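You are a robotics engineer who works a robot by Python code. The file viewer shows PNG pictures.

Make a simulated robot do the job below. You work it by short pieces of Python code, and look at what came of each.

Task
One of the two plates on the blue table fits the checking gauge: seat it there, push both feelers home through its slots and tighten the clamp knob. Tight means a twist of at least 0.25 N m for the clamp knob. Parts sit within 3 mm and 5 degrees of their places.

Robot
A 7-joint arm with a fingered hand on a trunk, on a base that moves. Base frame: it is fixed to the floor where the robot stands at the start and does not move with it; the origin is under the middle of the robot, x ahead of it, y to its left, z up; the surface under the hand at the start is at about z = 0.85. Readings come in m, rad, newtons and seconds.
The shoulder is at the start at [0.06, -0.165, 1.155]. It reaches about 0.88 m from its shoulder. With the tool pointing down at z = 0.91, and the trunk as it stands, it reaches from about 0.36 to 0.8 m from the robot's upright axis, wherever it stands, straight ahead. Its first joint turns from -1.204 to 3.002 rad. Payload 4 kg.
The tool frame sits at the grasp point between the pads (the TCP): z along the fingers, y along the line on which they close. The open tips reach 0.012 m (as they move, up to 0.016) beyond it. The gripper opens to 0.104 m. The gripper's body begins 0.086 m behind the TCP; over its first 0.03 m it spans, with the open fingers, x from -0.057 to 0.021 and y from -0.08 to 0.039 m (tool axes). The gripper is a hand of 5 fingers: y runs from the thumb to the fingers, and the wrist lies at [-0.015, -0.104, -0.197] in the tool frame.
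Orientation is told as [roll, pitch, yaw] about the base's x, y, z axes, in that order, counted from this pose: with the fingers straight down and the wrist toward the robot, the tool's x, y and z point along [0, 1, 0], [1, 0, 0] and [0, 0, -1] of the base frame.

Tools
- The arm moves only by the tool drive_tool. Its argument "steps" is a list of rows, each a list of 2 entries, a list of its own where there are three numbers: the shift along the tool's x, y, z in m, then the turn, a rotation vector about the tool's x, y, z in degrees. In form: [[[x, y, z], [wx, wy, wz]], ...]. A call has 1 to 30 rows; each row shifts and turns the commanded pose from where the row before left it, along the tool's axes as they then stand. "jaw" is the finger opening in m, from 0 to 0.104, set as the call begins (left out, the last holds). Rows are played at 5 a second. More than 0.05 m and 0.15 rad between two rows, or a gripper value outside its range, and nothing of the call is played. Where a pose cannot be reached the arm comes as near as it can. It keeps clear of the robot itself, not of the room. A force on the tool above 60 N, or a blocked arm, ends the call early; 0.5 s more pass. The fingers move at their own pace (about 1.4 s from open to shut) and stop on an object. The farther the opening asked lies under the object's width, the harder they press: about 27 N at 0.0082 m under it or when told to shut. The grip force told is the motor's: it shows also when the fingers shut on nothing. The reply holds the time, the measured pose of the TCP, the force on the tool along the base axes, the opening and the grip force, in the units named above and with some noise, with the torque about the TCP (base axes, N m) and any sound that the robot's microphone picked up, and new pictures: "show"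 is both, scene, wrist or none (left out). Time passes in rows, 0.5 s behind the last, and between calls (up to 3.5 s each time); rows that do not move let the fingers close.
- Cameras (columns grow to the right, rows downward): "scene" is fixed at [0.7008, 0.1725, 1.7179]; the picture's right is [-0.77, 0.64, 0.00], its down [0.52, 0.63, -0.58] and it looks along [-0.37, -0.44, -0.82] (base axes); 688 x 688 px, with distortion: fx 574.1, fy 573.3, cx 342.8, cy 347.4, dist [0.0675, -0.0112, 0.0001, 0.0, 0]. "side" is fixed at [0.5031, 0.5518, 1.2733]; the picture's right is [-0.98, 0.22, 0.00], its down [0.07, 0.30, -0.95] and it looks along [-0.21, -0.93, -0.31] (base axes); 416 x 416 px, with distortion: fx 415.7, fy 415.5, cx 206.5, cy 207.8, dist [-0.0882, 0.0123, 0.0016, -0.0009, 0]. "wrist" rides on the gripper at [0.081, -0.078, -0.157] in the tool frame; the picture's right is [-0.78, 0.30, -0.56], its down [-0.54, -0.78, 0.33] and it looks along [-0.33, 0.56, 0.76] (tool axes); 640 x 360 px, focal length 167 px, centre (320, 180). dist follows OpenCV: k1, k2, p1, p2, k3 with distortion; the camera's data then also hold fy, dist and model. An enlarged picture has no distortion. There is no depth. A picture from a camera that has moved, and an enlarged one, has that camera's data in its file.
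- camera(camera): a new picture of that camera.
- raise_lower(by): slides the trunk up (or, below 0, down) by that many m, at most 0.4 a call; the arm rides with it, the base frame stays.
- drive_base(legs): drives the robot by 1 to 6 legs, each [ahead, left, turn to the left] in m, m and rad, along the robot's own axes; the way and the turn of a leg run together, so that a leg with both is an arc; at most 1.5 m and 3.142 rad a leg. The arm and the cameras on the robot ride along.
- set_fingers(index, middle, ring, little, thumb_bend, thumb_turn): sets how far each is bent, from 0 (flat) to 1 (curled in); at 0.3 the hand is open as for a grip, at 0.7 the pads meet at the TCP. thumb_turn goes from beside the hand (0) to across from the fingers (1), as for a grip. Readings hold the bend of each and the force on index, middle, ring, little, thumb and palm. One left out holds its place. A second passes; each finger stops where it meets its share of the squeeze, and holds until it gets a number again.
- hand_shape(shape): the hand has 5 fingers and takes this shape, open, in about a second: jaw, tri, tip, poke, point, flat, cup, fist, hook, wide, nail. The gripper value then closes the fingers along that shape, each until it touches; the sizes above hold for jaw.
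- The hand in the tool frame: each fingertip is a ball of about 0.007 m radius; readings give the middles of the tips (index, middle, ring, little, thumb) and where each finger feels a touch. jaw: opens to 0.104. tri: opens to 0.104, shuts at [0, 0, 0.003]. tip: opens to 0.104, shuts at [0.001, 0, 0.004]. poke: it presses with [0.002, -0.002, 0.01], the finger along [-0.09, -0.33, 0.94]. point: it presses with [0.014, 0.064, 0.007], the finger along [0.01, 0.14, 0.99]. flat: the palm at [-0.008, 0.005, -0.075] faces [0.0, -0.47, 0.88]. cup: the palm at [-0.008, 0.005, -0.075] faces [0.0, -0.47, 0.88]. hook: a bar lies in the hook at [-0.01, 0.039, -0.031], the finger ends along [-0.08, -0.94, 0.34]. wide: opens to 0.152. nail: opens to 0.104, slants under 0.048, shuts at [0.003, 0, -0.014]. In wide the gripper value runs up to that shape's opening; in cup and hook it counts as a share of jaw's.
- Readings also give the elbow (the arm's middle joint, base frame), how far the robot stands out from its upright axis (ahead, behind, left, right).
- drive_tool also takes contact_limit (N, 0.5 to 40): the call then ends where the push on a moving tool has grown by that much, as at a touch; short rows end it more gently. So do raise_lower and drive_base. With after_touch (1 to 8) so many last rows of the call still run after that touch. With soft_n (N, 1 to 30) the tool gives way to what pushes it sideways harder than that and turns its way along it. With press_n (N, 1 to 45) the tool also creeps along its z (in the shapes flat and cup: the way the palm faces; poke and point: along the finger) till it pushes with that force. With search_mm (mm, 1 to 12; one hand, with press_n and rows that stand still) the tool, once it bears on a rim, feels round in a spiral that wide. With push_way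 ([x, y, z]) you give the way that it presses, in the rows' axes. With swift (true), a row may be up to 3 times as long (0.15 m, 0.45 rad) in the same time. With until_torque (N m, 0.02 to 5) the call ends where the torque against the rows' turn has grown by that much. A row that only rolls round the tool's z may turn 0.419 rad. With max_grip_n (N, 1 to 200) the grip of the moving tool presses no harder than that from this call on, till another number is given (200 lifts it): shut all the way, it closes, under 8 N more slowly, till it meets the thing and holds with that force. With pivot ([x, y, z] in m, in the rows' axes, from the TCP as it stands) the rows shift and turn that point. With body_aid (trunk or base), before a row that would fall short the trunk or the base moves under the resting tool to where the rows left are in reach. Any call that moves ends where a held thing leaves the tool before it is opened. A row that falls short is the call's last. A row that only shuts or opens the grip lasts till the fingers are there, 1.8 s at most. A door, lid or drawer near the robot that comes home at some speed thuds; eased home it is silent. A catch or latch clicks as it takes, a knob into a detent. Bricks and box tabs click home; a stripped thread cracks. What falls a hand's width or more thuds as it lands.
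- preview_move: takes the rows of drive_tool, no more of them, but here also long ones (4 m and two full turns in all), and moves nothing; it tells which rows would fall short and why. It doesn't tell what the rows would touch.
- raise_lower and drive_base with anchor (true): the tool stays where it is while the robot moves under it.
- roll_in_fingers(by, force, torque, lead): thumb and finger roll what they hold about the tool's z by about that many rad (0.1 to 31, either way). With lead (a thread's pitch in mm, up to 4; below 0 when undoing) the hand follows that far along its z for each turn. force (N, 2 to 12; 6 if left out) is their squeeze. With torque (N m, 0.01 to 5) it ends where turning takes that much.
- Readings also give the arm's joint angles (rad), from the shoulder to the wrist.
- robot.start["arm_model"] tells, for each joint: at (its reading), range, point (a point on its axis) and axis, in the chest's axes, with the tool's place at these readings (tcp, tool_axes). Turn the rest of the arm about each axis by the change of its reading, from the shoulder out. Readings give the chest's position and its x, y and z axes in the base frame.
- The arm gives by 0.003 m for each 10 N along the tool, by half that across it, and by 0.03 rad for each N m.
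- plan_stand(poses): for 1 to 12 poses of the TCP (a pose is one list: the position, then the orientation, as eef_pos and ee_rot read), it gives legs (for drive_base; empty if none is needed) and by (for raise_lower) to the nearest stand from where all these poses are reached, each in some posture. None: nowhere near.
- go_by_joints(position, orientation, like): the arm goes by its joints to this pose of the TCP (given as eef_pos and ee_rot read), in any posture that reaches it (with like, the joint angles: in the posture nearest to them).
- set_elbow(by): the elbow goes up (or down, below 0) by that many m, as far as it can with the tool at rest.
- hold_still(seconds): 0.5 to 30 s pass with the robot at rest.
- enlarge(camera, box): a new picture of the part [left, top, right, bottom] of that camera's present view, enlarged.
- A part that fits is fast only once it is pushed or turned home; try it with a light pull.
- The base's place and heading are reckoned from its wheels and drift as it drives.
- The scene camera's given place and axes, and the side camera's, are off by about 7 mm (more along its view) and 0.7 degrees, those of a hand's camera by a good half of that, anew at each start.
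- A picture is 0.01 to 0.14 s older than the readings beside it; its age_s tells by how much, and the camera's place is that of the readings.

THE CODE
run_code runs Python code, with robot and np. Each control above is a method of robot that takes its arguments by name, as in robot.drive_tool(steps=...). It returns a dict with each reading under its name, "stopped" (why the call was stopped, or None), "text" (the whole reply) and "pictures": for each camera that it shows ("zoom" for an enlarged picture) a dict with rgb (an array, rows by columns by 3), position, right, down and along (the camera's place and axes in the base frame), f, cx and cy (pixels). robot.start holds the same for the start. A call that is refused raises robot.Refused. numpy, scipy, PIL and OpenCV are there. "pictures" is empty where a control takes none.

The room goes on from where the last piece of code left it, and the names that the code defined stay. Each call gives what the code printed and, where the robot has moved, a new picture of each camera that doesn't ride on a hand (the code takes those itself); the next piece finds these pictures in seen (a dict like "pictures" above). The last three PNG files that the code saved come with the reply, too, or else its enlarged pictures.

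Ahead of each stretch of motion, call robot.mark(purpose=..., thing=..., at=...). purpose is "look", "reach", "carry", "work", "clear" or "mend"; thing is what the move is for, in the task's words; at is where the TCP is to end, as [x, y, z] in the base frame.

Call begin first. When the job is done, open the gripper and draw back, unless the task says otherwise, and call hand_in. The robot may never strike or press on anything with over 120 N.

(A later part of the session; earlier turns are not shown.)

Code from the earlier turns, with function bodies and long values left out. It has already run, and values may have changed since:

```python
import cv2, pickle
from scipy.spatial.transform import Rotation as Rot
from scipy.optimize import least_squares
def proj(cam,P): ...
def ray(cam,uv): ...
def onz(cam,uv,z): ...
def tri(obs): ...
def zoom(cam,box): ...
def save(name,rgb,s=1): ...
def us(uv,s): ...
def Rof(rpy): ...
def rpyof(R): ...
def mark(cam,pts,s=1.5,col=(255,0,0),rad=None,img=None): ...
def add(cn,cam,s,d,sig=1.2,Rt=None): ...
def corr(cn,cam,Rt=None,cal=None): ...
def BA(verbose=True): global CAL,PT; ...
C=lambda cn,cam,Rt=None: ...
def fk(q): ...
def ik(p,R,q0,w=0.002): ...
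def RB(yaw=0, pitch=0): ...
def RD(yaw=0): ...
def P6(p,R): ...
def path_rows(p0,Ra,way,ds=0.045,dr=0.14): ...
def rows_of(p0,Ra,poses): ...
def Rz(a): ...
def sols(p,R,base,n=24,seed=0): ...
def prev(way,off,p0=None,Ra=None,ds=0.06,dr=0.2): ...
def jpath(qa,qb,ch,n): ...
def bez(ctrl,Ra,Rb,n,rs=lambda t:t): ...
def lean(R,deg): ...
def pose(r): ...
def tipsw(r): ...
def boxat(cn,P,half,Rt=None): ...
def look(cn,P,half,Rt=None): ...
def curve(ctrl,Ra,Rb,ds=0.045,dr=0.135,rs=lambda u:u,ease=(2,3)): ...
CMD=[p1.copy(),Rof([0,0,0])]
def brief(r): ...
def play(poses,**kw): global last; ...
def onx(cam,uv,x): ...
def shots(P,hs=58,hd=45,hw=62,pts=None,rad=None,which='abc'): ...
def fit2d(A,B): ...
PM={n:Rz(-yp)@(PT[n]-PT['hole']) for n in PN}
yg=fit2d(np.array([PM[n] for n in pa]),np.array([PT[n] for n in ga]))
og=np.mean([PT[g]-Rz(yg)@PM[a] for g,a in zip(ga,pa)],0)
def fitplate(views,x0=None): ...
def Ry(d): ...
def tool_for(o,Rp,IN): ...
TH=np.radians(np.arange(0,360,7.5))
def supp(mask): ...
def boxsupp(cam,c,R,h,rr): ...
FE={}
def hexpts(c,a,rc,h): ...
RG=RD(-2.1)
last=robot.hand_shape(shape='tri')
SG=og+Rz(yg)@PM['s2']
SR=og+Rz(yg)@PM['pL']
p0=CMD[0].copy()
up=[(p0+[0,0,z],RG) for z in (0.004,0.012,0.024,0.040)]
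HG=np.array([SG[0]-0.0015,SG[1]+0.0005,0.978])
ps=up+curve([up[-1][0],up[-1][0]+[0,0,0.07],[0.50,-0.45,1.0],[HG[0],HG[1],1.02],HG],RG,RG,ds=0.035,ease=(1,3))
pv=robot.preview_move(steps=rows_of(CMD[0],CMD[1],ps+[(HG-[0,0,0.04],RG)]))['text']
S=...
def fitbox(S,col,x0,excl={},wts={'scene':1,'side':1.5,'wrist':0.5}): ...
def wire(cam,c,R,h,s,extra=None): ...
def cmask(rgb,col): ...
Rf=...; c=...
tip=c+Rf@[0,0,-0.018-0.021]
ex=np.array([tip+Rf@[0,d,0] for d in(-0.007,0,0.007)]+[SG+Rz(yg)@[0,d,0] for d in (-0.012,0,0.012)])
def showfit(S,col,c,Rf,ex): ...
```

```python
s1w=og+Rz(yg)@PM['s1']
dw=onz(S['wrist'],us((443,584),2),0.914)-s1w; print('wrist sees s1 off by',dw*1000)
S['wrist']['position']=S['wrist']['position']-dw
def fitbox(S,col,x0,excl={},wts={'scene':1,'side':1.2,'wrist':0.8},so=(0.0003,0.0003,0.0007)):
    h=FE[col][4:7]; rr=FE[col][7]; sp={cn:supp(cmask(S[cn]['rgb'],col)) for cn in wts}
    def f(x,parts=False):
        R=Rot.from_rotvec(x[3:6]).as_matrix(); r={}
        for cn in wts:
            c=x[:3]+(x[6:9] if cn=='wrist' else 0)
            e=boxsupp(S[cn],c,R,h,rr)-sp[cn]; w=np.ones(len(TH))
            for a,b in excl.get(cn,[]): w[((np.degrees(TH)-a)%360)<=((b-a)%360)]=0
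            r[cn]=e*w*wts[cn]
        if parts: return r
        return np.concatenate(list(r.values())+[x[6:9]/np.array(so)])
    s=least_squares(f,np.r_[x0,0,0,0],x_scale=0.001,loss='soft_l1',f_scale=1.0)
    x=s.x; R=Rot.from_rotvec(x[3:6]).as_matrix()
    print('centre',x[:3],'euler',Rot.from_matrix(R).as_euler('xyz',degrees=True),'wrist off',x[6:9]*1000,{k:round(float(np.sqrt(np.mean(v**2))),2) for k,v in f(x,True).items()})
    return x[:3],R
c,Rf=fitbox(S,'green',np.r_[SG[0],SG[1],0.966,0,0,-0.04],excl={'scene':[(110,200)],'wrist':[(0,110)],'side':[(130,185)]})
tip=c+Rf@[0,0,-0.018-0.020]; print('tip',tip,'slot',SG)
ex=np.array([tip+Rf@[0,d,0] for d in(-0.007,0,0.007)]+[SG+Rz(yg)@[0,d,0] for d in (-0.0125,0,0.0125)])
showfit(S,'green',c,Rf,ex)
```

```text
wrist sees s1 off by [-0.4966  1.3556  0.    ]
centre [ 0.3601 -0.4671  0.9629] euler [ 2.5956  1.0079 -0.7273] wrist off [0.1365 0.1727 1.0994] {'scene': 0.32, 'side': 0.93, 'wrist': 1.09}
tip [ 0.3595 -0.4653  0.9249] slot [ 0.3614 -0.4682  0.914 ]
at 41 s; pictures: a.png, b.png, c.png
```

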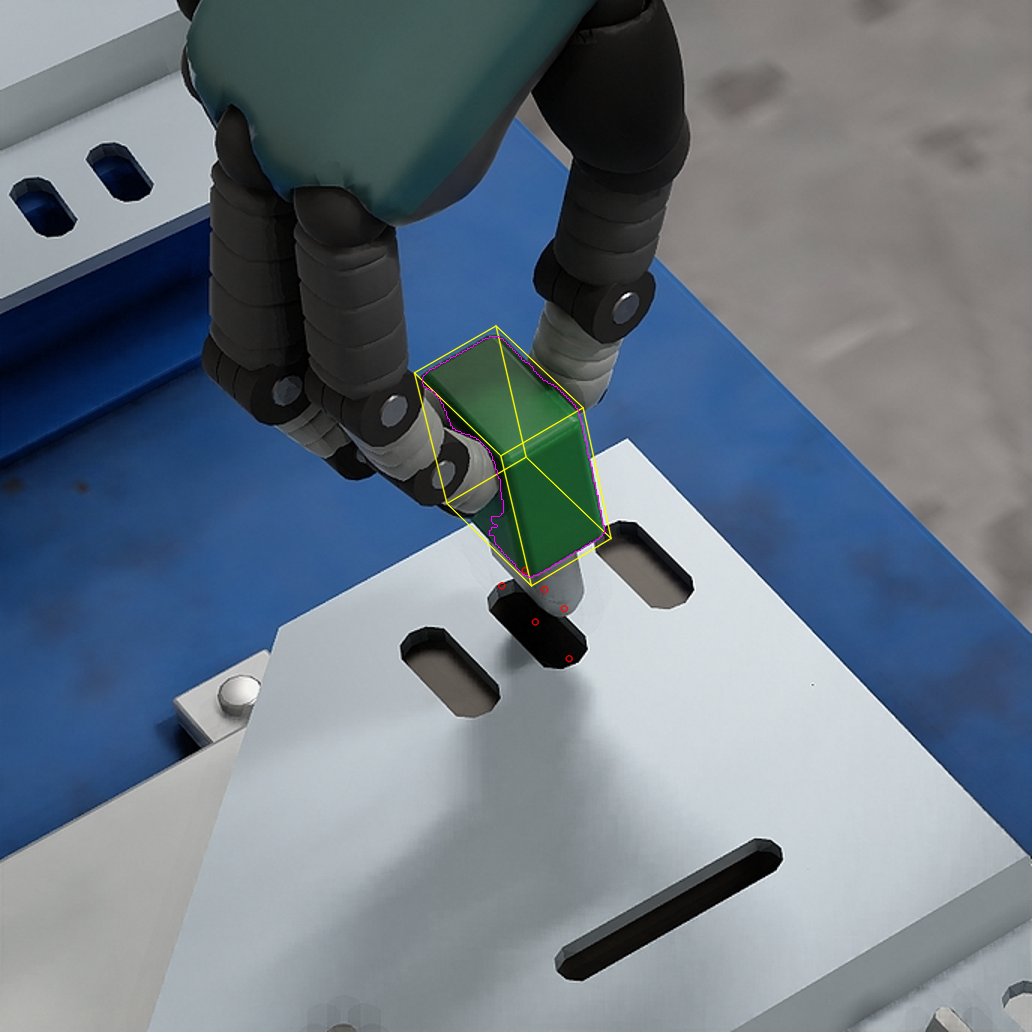

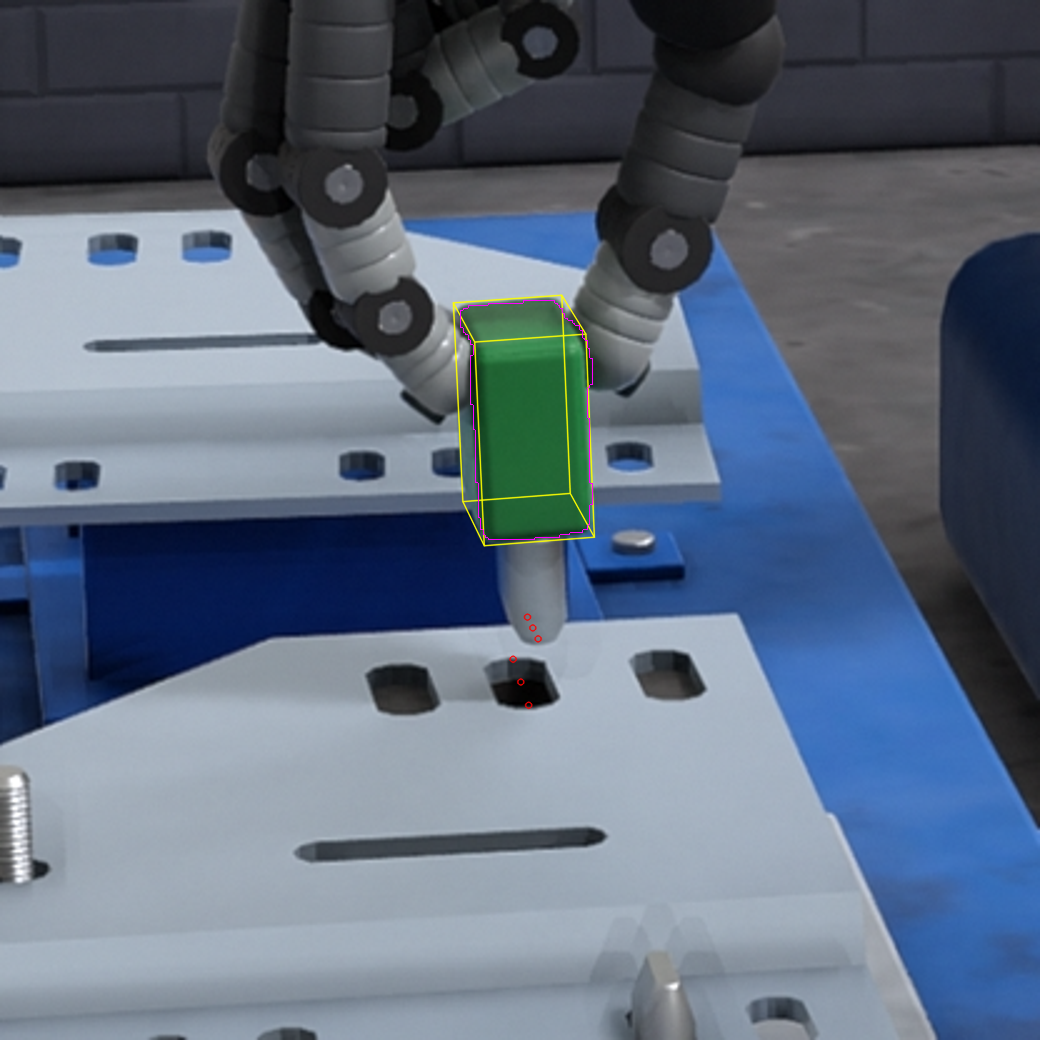

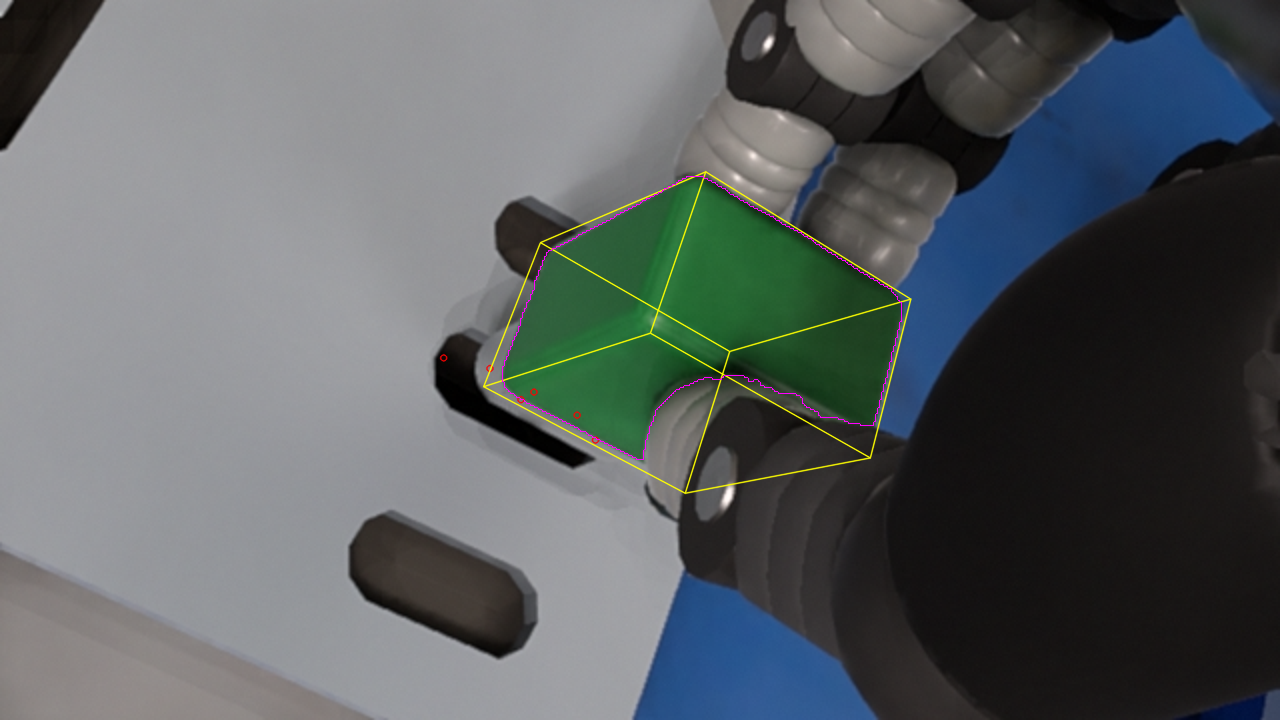

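```python
Rf=Rot.from_euler('xyz',[2.2,0.9,-1.2],degrees=True).as_matrix()
def place(c,Rf,tgt,Rt):
    """commanded pose that takes the held thing from (c,Rf) to (tgt,Rt)"""
    D=Rt@Rf.T; return np.array(tgt)+D@(CMD[0]-c),D@CMD[1]
a,Ra=place(c,Rf,[SG[0],SG[1],0.958],Rz(yg)); print(a-CMD[0])
b=a+[0,0,-0.0295]
robot.mark(purpose='work',thing='green feeler',at=(a+[0,0,-0.026]).tolist())
ps=curve([CMD[0],a],CMD[1],Ra,ds=0.004,dr=0.03,ease=(0,0))+curve([a,b],Ra,Ra,ds=0.004,ease=(0,2))
play(ps,contact_limit=8); print(last.get('touch'))
S=shots([SG[0],SG[1],0.93],hs=57,hd=35,hw=34,which='ab')
```

```text
[ 0.0011 -0.0005 -0.0049]
stopped: None | err mm [-0.9  0.9  3.2] deg [-0.05 -0.04 -0.31]
clock: 43.8
eef_pos: [0.36, -0.4673, 0.9468]
ee_rot: [-0.039, -0.017, -0.057]
contact_force: [-1.3, -1.2, 3.7]
ft_torque: [0.06, -0.03, 0.02]
grip_width: 0.017
grip_force: 22.3
shape: tri
bend: [0.65, 0.65, 1.0, 1.0, 0.63, 1.0]
finger forces: [10.0, 8.9, 0.0, 0.0, 19.8, 0.1]
fingertips: [[0.0091, 0.0148, 0.0028], [-0.0078, 0.0151, 0.0019], [-0.025, -0.0048, -0.065], [-0.0365, -0.0056, -0.07], [-0.0005, -0.0137, 0.0017]]
touch: [[0.0089, 0.0102, 0.0027], [-0.0074, 0.011, 0.0025], -, -, [0.0001, -0.0102, 0.0014]]
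joint angles: [0.836, 1.361, -0.792, 2.049, 1.009, -1.197, 0.733]
elbow: [-0.0201, -0.6324, 1.1098]
joints allow a turn about the tool's z of: [2.269, -3.491]
trunk travel left (down, up): [-0.65, 0.26]
[[0.0089, 0.0102, 0.0027], [-0.0074, 0.011, 0.0025], None, None, [0.0001, -0.0102, 0.0014]]
at 44 s; pictures: scene, side, a.png, b.png
```

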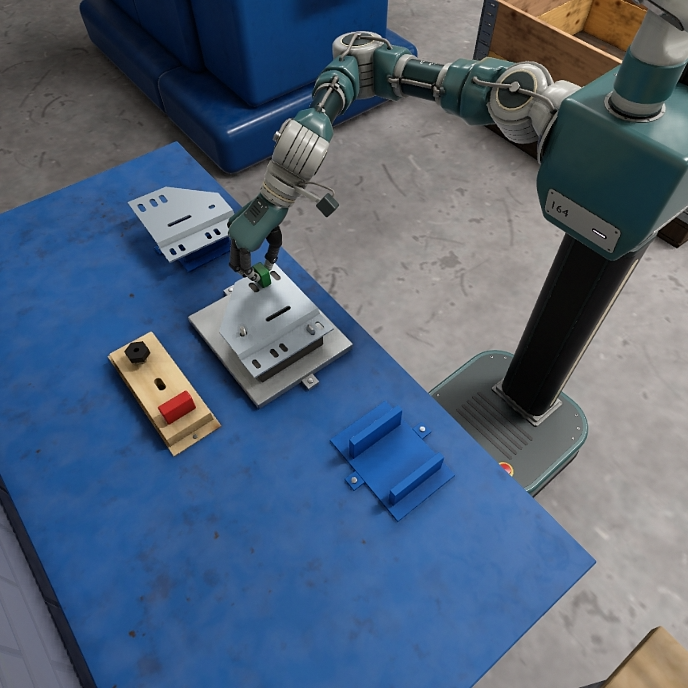

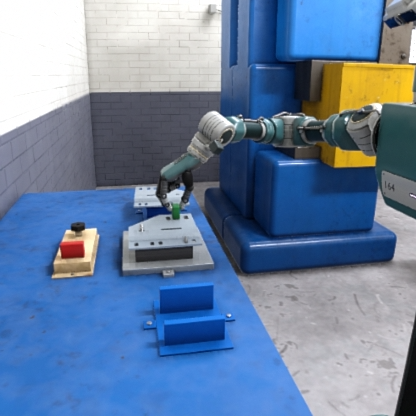

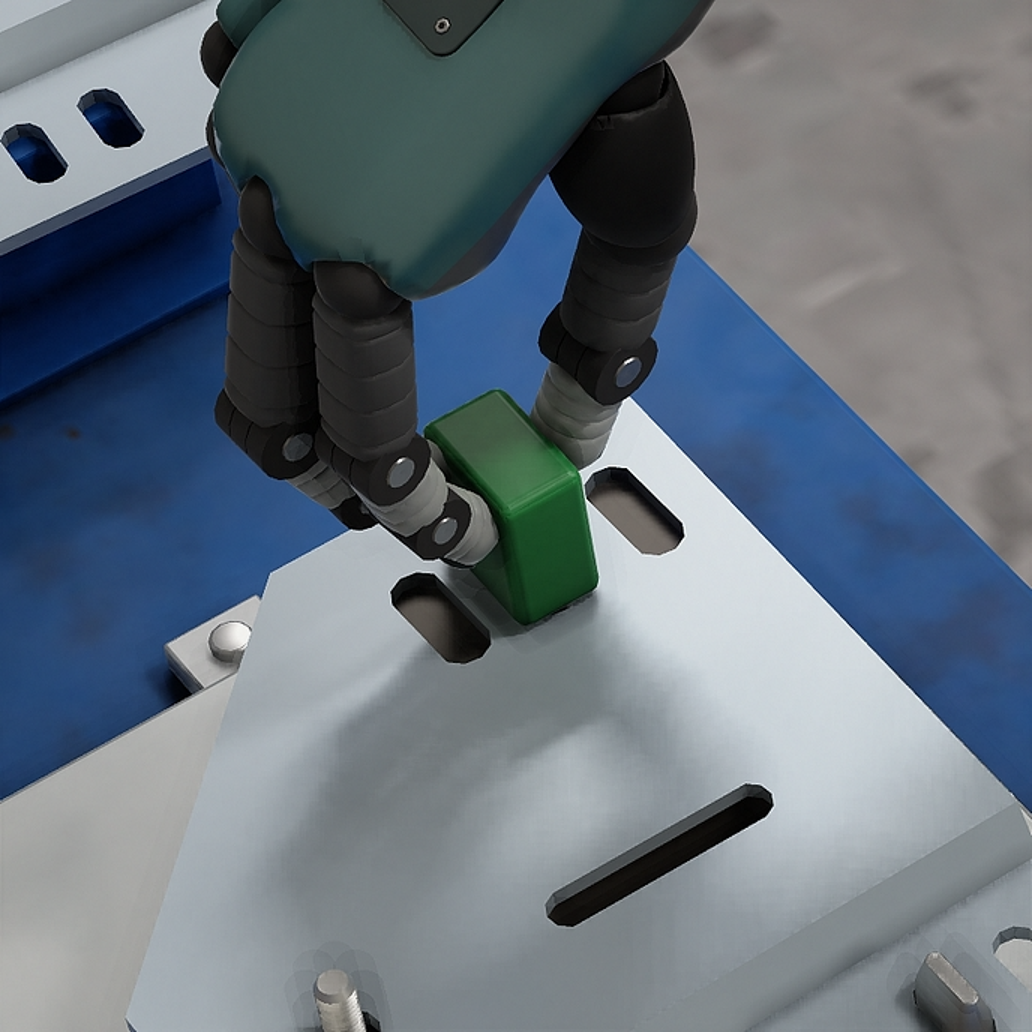

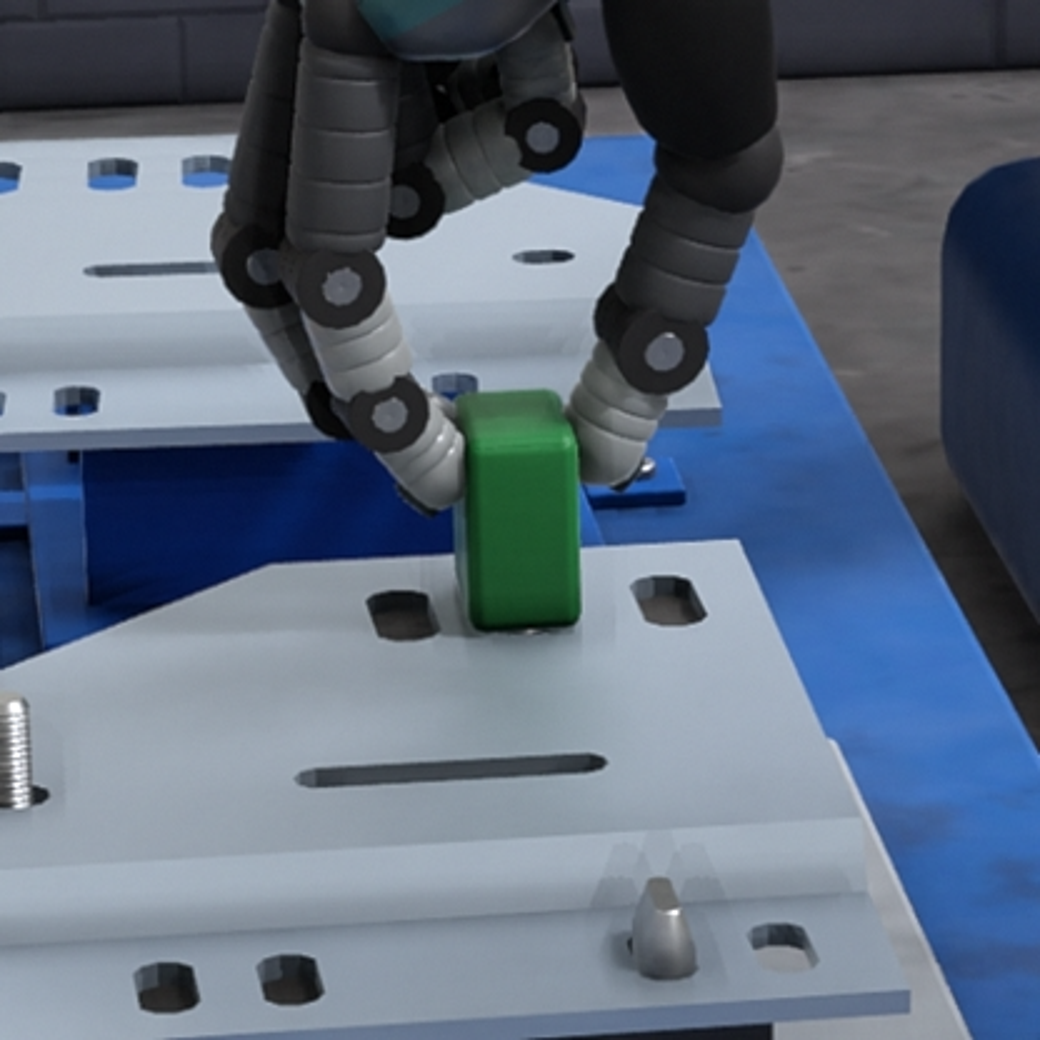

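```python
W2={'scene':1,'side':1.2}
c,Rf=fitbox(S,'green',np.r_[SG[0],SG[1],0.932,0,0,-0.04],excl={'scene':[(110,200)],'side':[(130,185)]},wts=W2); print('bottom',c[2]-FE['green'][6])
a=CMD[0].copy(); Ra=CMD[1]
play([(a+[0,0,-0.0015*i],Ra) for i in range(1,7)],contact_limit=11); print(last.get('touch'))
S=shots([SG[0],SG[1],0.93],hs=57,hd=35,hw=34,which='ab')
c,Rf=fitbox(S,'green',np.r_[SG[0],SG[1],0.932,0,0,-0.04],excl={'scene':[(110,200)],'side':[(130,185)]},wts=W2); print('bottom',c[2]-FE['green'][6])
```

```text
centre [ 0.3617 -0.4687  0.932 ] euler [ 4.2481 -1.958  -1.889 ] wrist off [0. 0. 0.] {'scene': 0.45, 'side': 0.58}
bottom 0.9138513270721533
stopped: stopped in row 6: the force on the tool changed by as much as was asked; the commanded pose now lies on the row's line, as far along as the tool got | err mm [-0.6  1.  11.9] deg [-0.12 -0.26 -0.25]
clock: 45.5
eef_pos: [0.3603, -0.4672, 0.9465]
ee_rot: [-0.04, -0.021, -0.056]
contact_force: [-1.4, 0.9, 0.8]
ft_torque: [0.05, 0.0, 0.03]
grip_width: 0.0177
grip_force: 23.9
shape: tri
bend: [0.64, 0.65, 1.0, 1.0, 0.63, 1.0]
finger forces: [9.9, 9.5, 0.0, 0.1, 21.3, 0.0]
fingertips: [[0.0091, 0.0152, 0.0035], [-0.0097, 0.0152, 0.0025], [-0.025, -0.0048, -0.065], [-0.0365, -0.0056, -0.07], [0.0001, -0.0137, 0.0021]]
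touch: [[0.0086, 0.0112, 0.0031], [-0.0095, 0.01, 0.0029], -, -, [0.0009, -0.0091, 0.0023]]
joint angles: [0.833, 1.361, -0.789, 2.049, 1.007, -1.192, 0.731]
elbow: [-0.0201, -0.6324, 1.1098]
joints allow a turn about the tool's z of: [2.269, -3.491]
trunk travel left (down, up): [-0.651, 0.259]
stopped in row 6: the force on the tool changed by as much as was asked; the commanded pose now lies on the row's line, as far along as the tool got
[[0.0086, 0.0112, 0.0031], [-0.0095, 0.01, 0.0029], None, None, [0.0009, -0.0091, 0.0023]]
centre [ 0.362  -0.4684  0.9321] euler [ 4.4856 -0.8945 -4.1871] wrist off [0. 0. 0.] {'scene': 0.45, 'side': 0.81}
bottom 0.9139482614372306
at 46 s; pictures: scene, side, a.png, b.png
```

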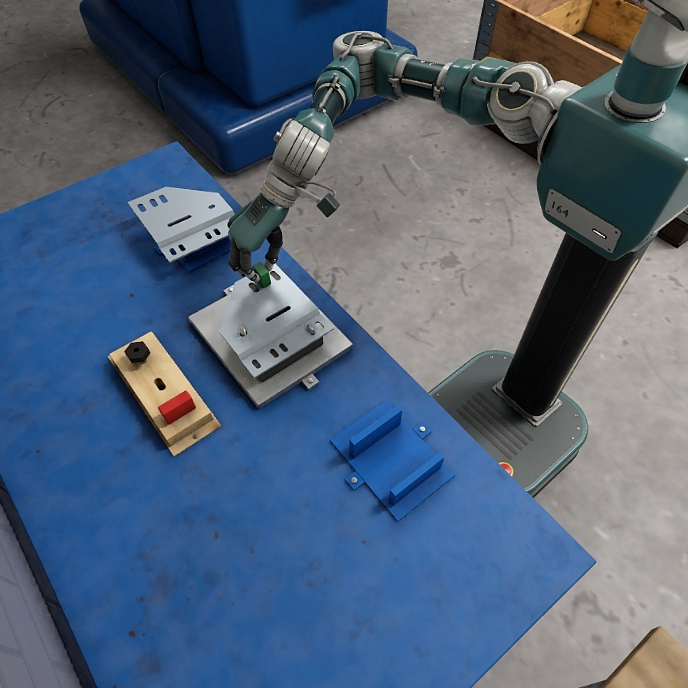

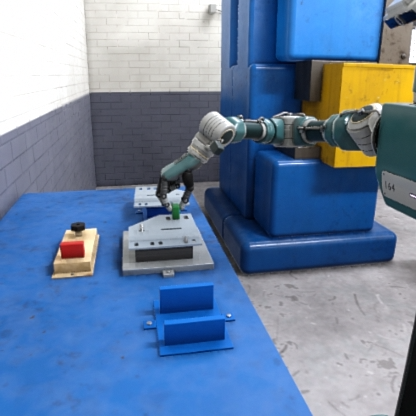

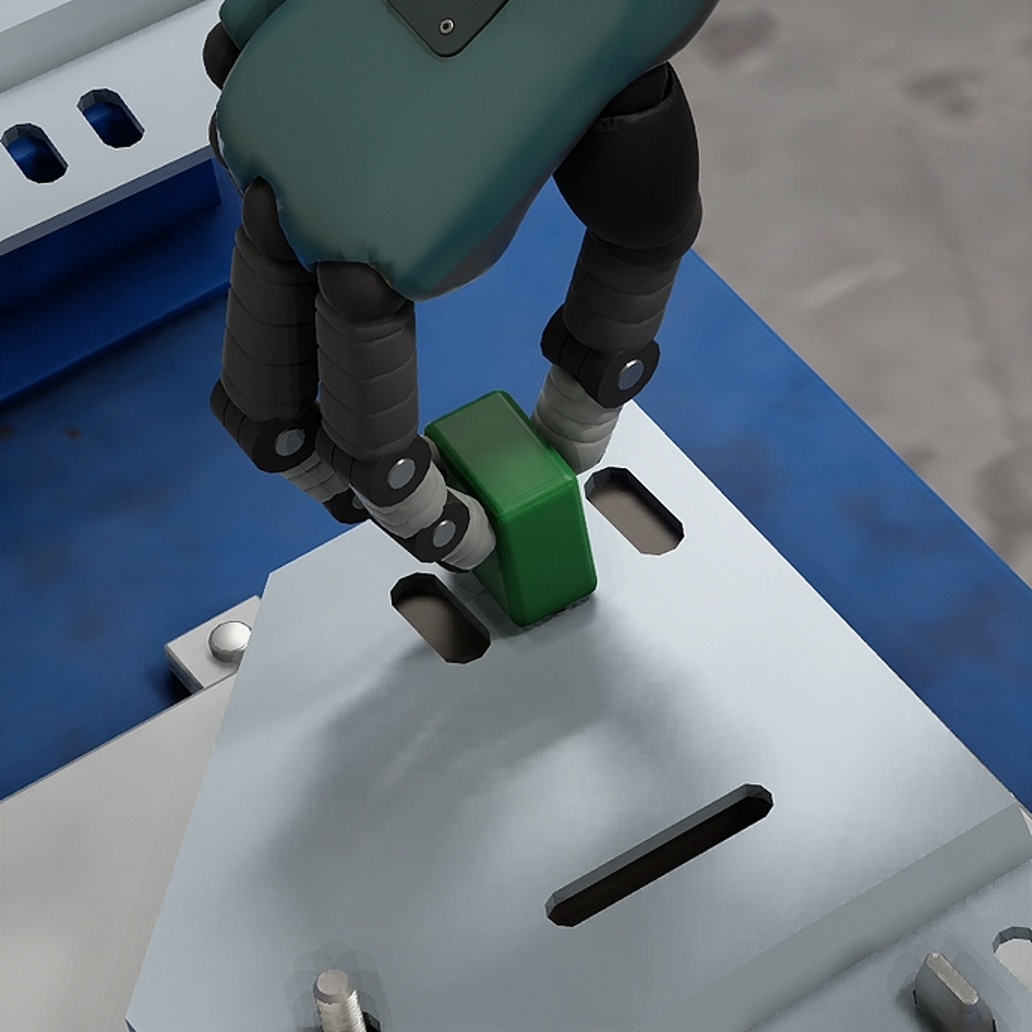

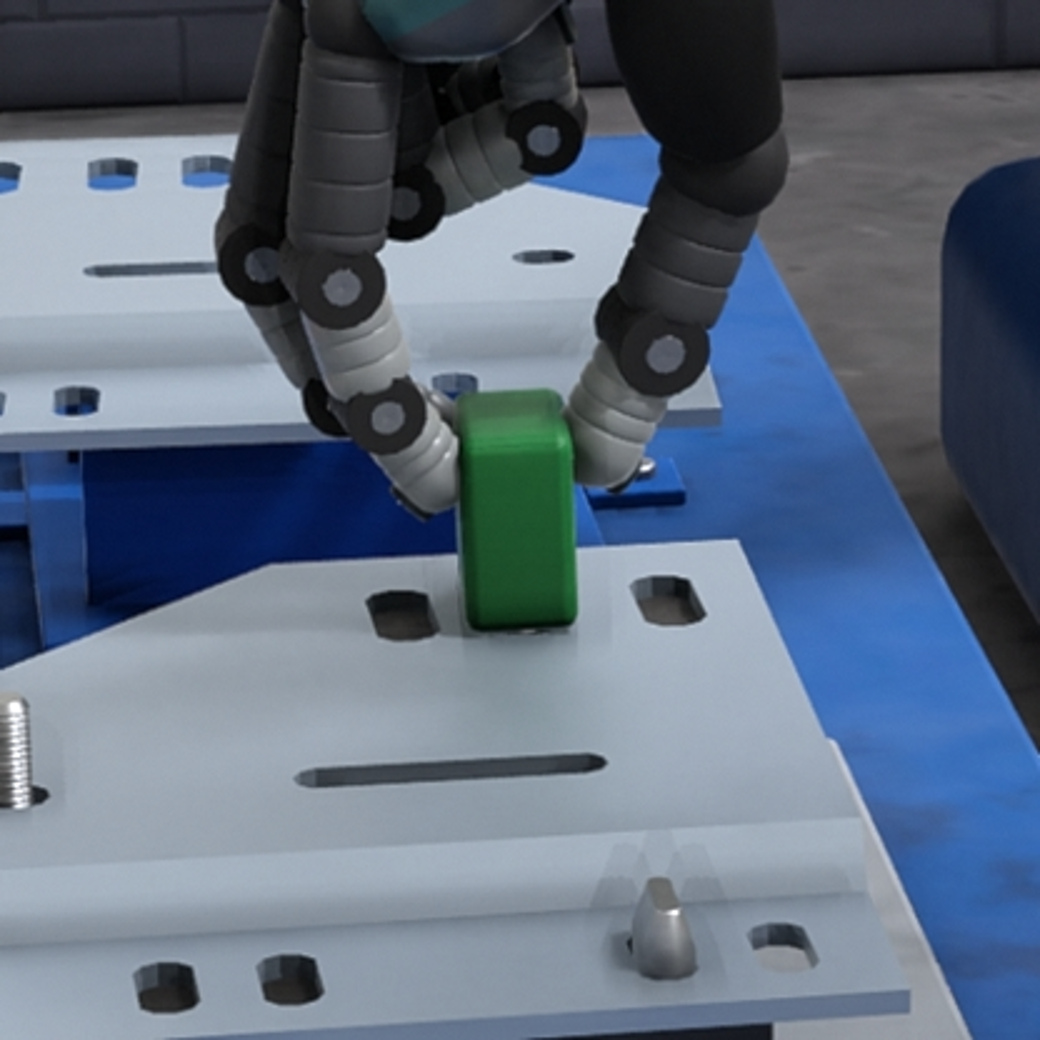

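```python
p0,Ra=CMD[0].copy(),CMD[1].copy()
robot.mark(purpose='clear',thing='green feeler',at=(p0+[0,0,0.03]).tolist())
play([(p0,Ra)]*2+[(p0+[0,0,z],Ra) for z in (0.003,0.012,0.026)],jaw=0.044)
rc=FE['red'][:3].copy(); HOV=np.array([rc[0],rc[1],0.948])
b=CMD[0].copy()
robot.mark(purpose='reach',thing='red feeler',at=[rc[0],rc[1],0.902])
play(curve([b,b+[0.01,0.005,0.03],[0.52,-0.39,1.0],HOV+[0,0,0.04],HOV],Ra,RG,ds=0.04,ease=(1,3)))
last=robot.hand_shape(shape='tip'); brief(last)
Sg=shots([SG[0],SG[1],0.93],hs=57,hd=35,which='ab')
c,Rf=fitbox(Sg,'green',np.r_[SG[0],SG[1],0.932,0,0,-0.04],excl={'side':[(130,185)]},wts=W2); print('bottom',c[2]-FE['green'][6])
S=shots([rc[0],rc[1],0.925],hw=50,pts=tipsw(last),rad=0.007,which='c')
c,Rf=fitbox(S,'red',np.r_[rc,0,0,-0.04],wts={'wrist':1},so=(1e-5,1e-5,1e-5)); print(c-rc)
```

```text
stopped: None | err mm [ 1.7  0.5 -2.7] deg [-0.11  0.06  0.11]
clock: 48.1
eef_pos: [0.362, -0.4667, 0.9698]
ee_rot: [-0.042, -0.02, -0.054]
contact_force: [-0.9, -0.4, -0.1]
ft_torque: [0.01, 0.0, 0.01]
grip_width: 0.0438
grip_force: 0.1
shape: tri
bend: [0.53, 0.53, 0.95, 0.96, 0.53, 1.0]
finger forces: [0.0, 0.0, 0.1, 0.0, 0.1, 0.0]
fingertips: [[0.0092, 0.0296, 0.0049], [-0.0088, 0.0293, 0.0038], [-0.0253, -0.0068, -0.0559], [-0.0365, -0.0075, -0.0619], [0.0006, -0.029, 0.0029]]
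joint angles: [0.88, 1.354, -0.759, 2.053, 1.049, -1.258, 0.709]
elbow: [-0.0122, -0.6339, 1.1143]
joints allow a turn about the tool's z of: [2.269, -3.491]
trunk travel left (down, up): [-0.651, 0.259]
stopped: None | err mm [ 2.   0.7 -3.6] deg [ 0.12  0.22 -0.19]
clock: 50.5
eef_pos: [0.6181, -0.3506, 0.9444]
ee_rot: [0.002, 0.004, -0.04]
contact_force: [0.5, -0.5, -0.7]
ft_torque: [-0.01, -0.01, -0.04]
grip_width: 0.0438
grip_force: 0.0
shape: tri
bend: [0.53, 0.53, 0.95, 0.96, 0.53, 1.0]
finger forces: [0.1, 0.1, 0.0, 0.0, 0.1, 0.0]
fingertips: [[0.0092, 0.0296, 0.0049], [-0.0088, 0.0293, 0.0038], [-0.0253, -0.0068, -0.0559], [-0.0365, -0.0075, -0.0619], [0.0006, -0.029, 0.0029]]
joint angles: [1.271, 0.473, -0.908, 0.969, 0.803, -1.222, 0.389]
elbow: [0.2073, -0.4458, 1.0762]
joints allow a turn about the tool's z of: [1.047, -0.698]
trunk travel left (down, up): [-0.651, 0.259]
clock: 51.4
eef_pos: [0.6181, -0.3505, 0.9443]
ee_rot: [0.002, 0.002, -0.04]
contact_force: [-0.4, -1.5, -0.2]
ft_torque: [-0.02, 0.05, 0.0]
grip_width: 0.0944
grip_force: 0.0
shape: tip
bend: [0.32, 0.91, 0.95, 0.96, 0.34, 0.98]
finger forces: [0.0, 0.0, 0.1, 0.0, 0.0, 0.0]
fingertips: [[-0.0001, 0.054, 0.0035], [-0.0095, -0.0044, -0.0433], [-0.0253, -0.0068, -0.0559], [-0.0365, -0.0075, -0.0619], [-0.0004, -0.0592, 0.0019]]
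joint angles: [1.269, 0.475, -0.908, 0.97, 0.801, -1.22, 0.391]
elbow: [0.2098, -0.4475, 1.0743]
trunk travel left (down, up): [-0.651, 0.259]
centre [ 0.3617 -0.4685  0.932 ] euler [ 3.6124 -0.6456 -5.4875] wrist off [0. 0. 0.] {'scene': 0.51, 'side': 0.49}
bottom 0.913870954169001
centre [ 0.6147 -0.3512  0.8968] euler [-1.3915 -0.6288 -2.4499] wrist off [ 0.  0. -0.] {'wrist': 0.45}
[-0.0014  0.0001  0.0006]
at 51 s; pictures: scene, side, a.png, b.png, c.png
```

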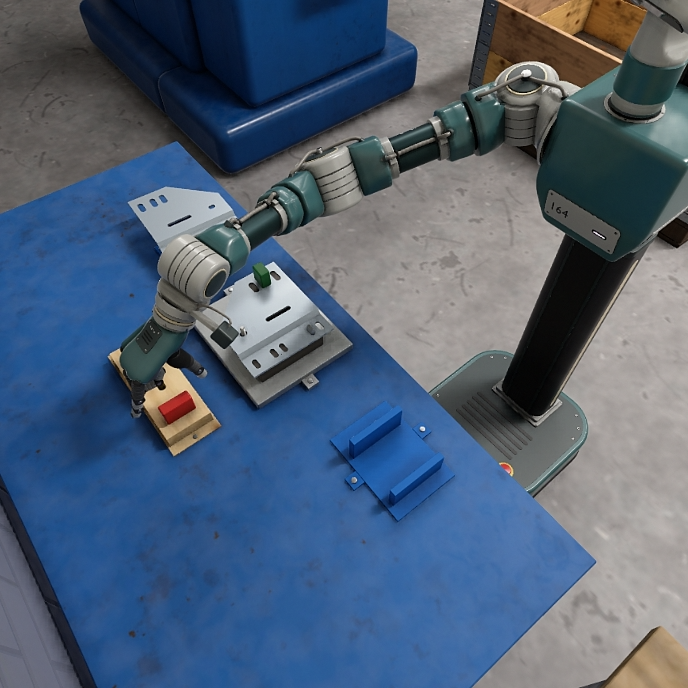

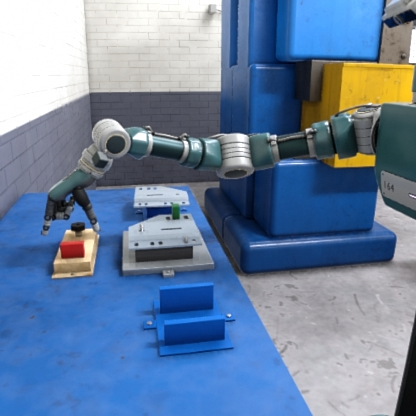

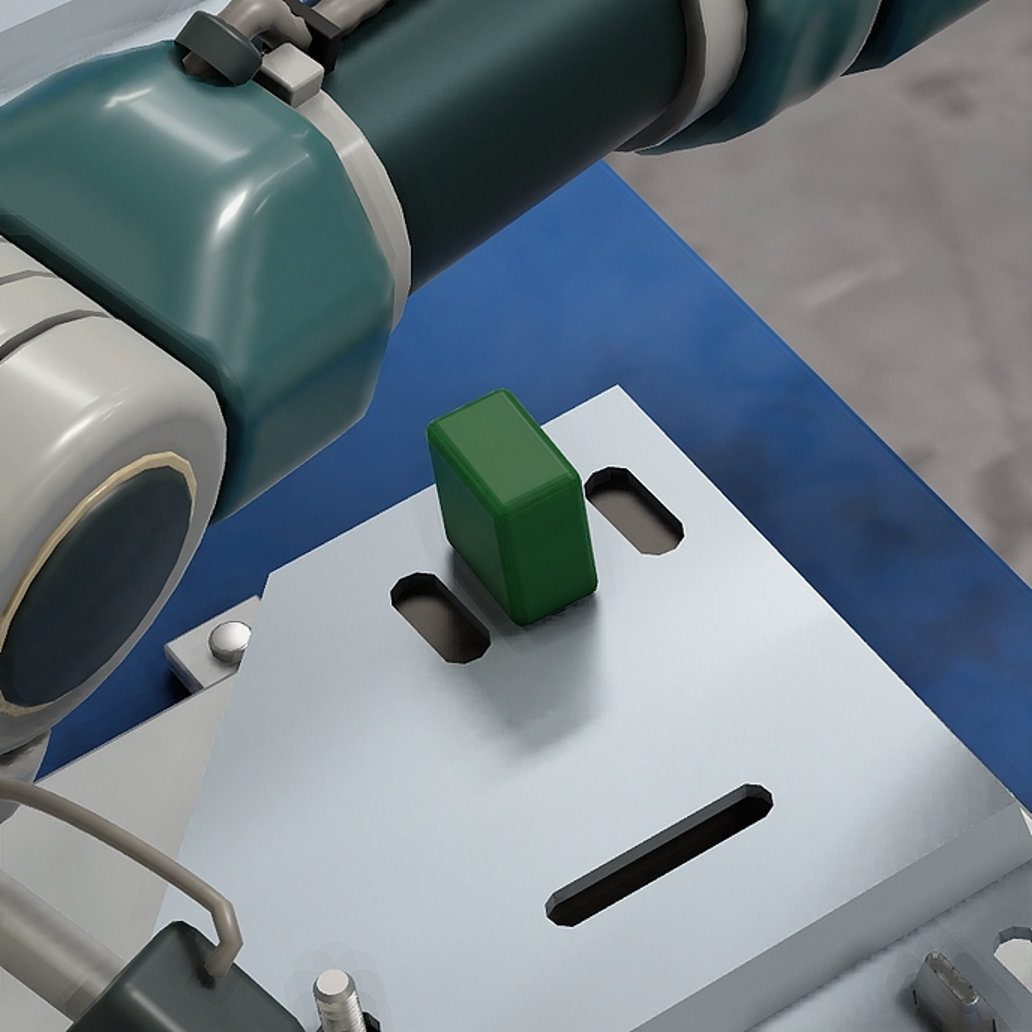

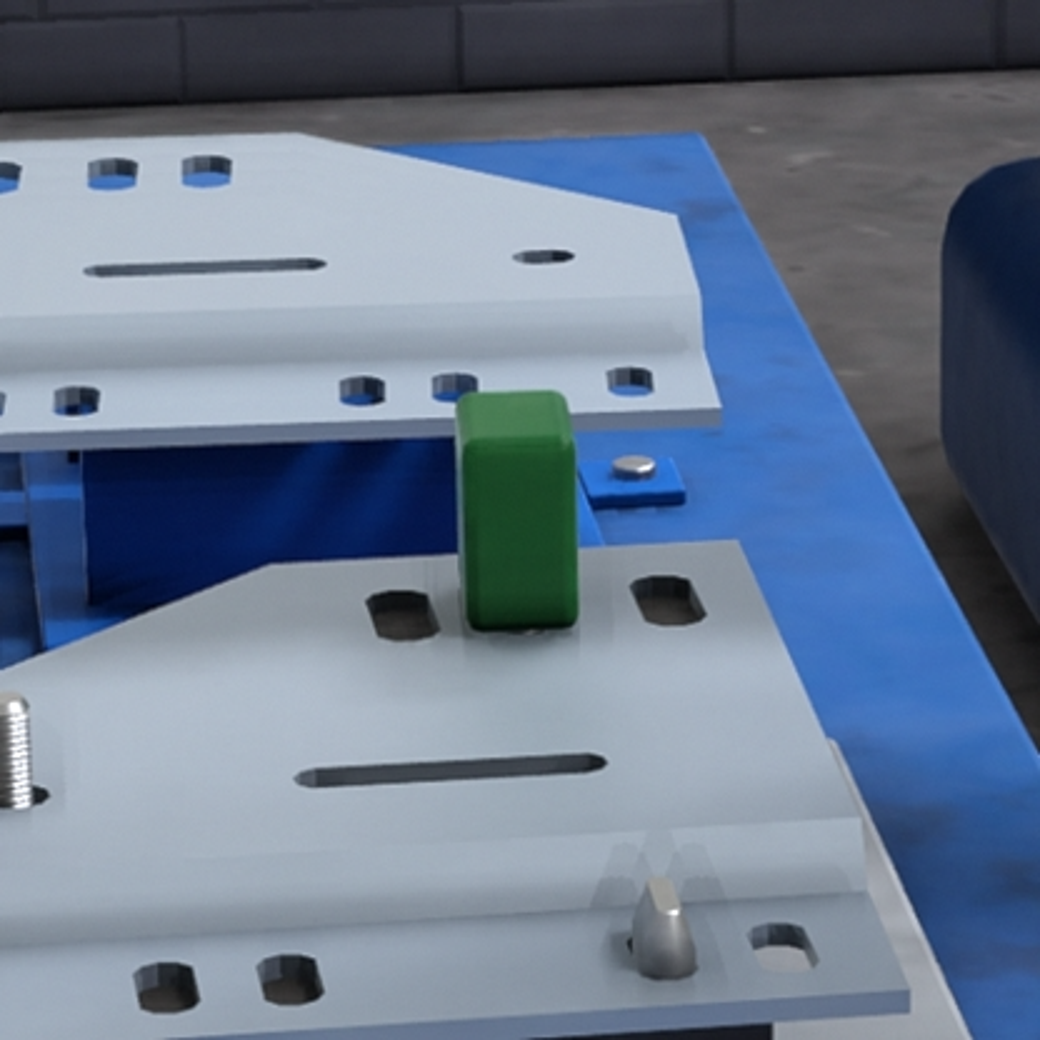

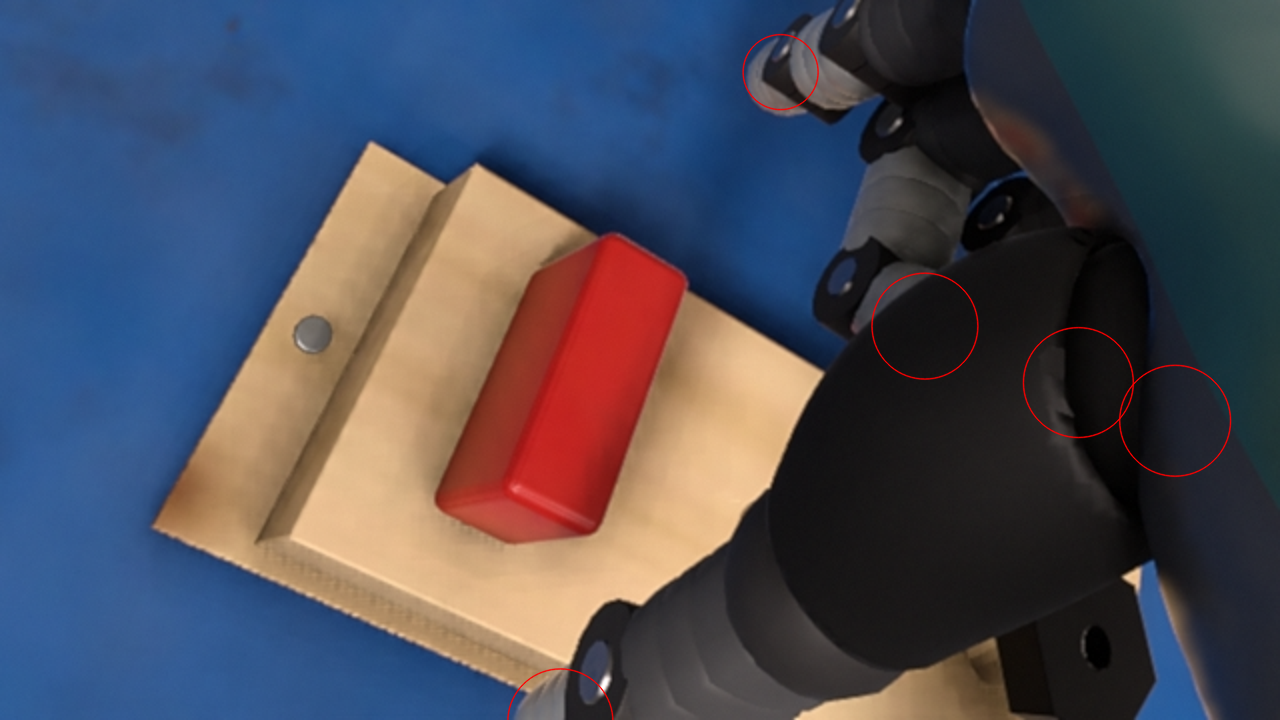

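```python
CMD[0]=np.array([0.6181,-0.3505,0.9444]); CMD[1]=Rof([0.002,0.003,-0.04])
GR=np.array([0.6153,-0.3512,0.9005])
play(curve([CMD[0],[GR[0],GR[1],0.925],GR],CMD[1],RG,ds=0.014,ease=(1,2)),jaw=0.068)
play([(GR,RG)],jaw=0.042); print(last.get('touch'))
S=shots([rc[0],rc[1],0.90],hs=58,hd=35,hw=34)
c,Rf=fitbox(S,'red',np.r_[rc,0,0,-0.04],excl={'scene':[(150,250)],'wrist':[(30,150)]},so=(0.001,0.001,0.001)); print(c-rc)
```

```text
stopped: None | err mm [-0.6 -1.   0.1] deg [-0.17  0.12  0.27]
clock: 53.1
eef_pos: [0.6147, -0.3522, 0.9006]
ee_rot: [-0.003, 0.002, -0.032]
contact_force: [-0.3, -0.3, -0.8]
ft_torque: [0.0, 0.02, 0.01]
grip_width: 0.0686
grip_force: 0.0
shape: tip
bend: [0.43, 0.93, 0.95, 0.96, 0.45, 1.0]
finger forces: [0.0, 0.1, 0.1, 0.0, 0.0, 0.1]
fingertips: [[-0.0001, 0.0411, 0.0041], [-0.0095, -0.0043, -0.0474], [-0.0253, -0.007, -0.0546], [-0.0355, -0.008, -0.0612], [-0.0005, -0.0411, 0.0031]]
joint angles: [1.194, 0.48, -0.909, 0.979, 0.777, -1.148, 0.396]
elbow: [0.2033, -0.4474, 1.0537]
joints allow a turn about the tool's z of: [1.222, -0.873]
trunk travel left (down, up): [-0.651, 0.259]
stopped: None | err mm [-0.6 -1.2  0.3] deg [-0.28  0.12  0.27]
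clock: 54.4
eef_pos: [0.6147, -0.3524, 0.9008]
ee_rot: [-0.005, 0.002, -0.032]
contact_force: [0.9, 0.8, 0.2]
mean force: [0.02, -0.13, -0.17]
ft_torque: [0.04, 0.03, -0.01]
grip_width: 0.0438
grip_force: 13.4
shape: tip
bend: [0.52, 0.96, 0.98, 0.99, 0.55, 1.0]
finger forces: [19.9, 0.0, 0.1, 0.0, 19.6, 0.1]
fingertips: [[0.001, 0.0297, 0.0043], [-0.0092, -0.0042, -0.0529], [-0.0249, -0.006, -0.0606], [-0.0369, -0.0072, -0.0656], [-0.0005, -0.03, 0.0029]]
touch: [[0.0006, 0.0262, 0.0041], -, -, -, [-0.0003, -0.026, 0.0031]]
joint angles: [1.194, 0.48, -0.909, 0.979, 0.777, -1.148, 0.396]
elbow: [0.2033, -0.4474, 1.0537]
joints allow a turn about the tool's z of: [1.222, -0.873]
trunk travel left (down, up): [-0.651, 0.259]
[[0.0006, 0.0262, 0.0041], None, None, None, [-0.0003, -0.026, 0.0031]]
centre [ 0.6157 -0.3514  0.8959] euler [ 0.1762 -0.3155 -1.707 ] wrist off [-1.0294  1.4178  0.9934] {'scene': 3.8, 'side': 1.66, 'wrist': 0.71}
[-0.0005 -0.0001 -0.0004]
at 54 s; pictures: scene, side, a.png, b.png, c.png
```

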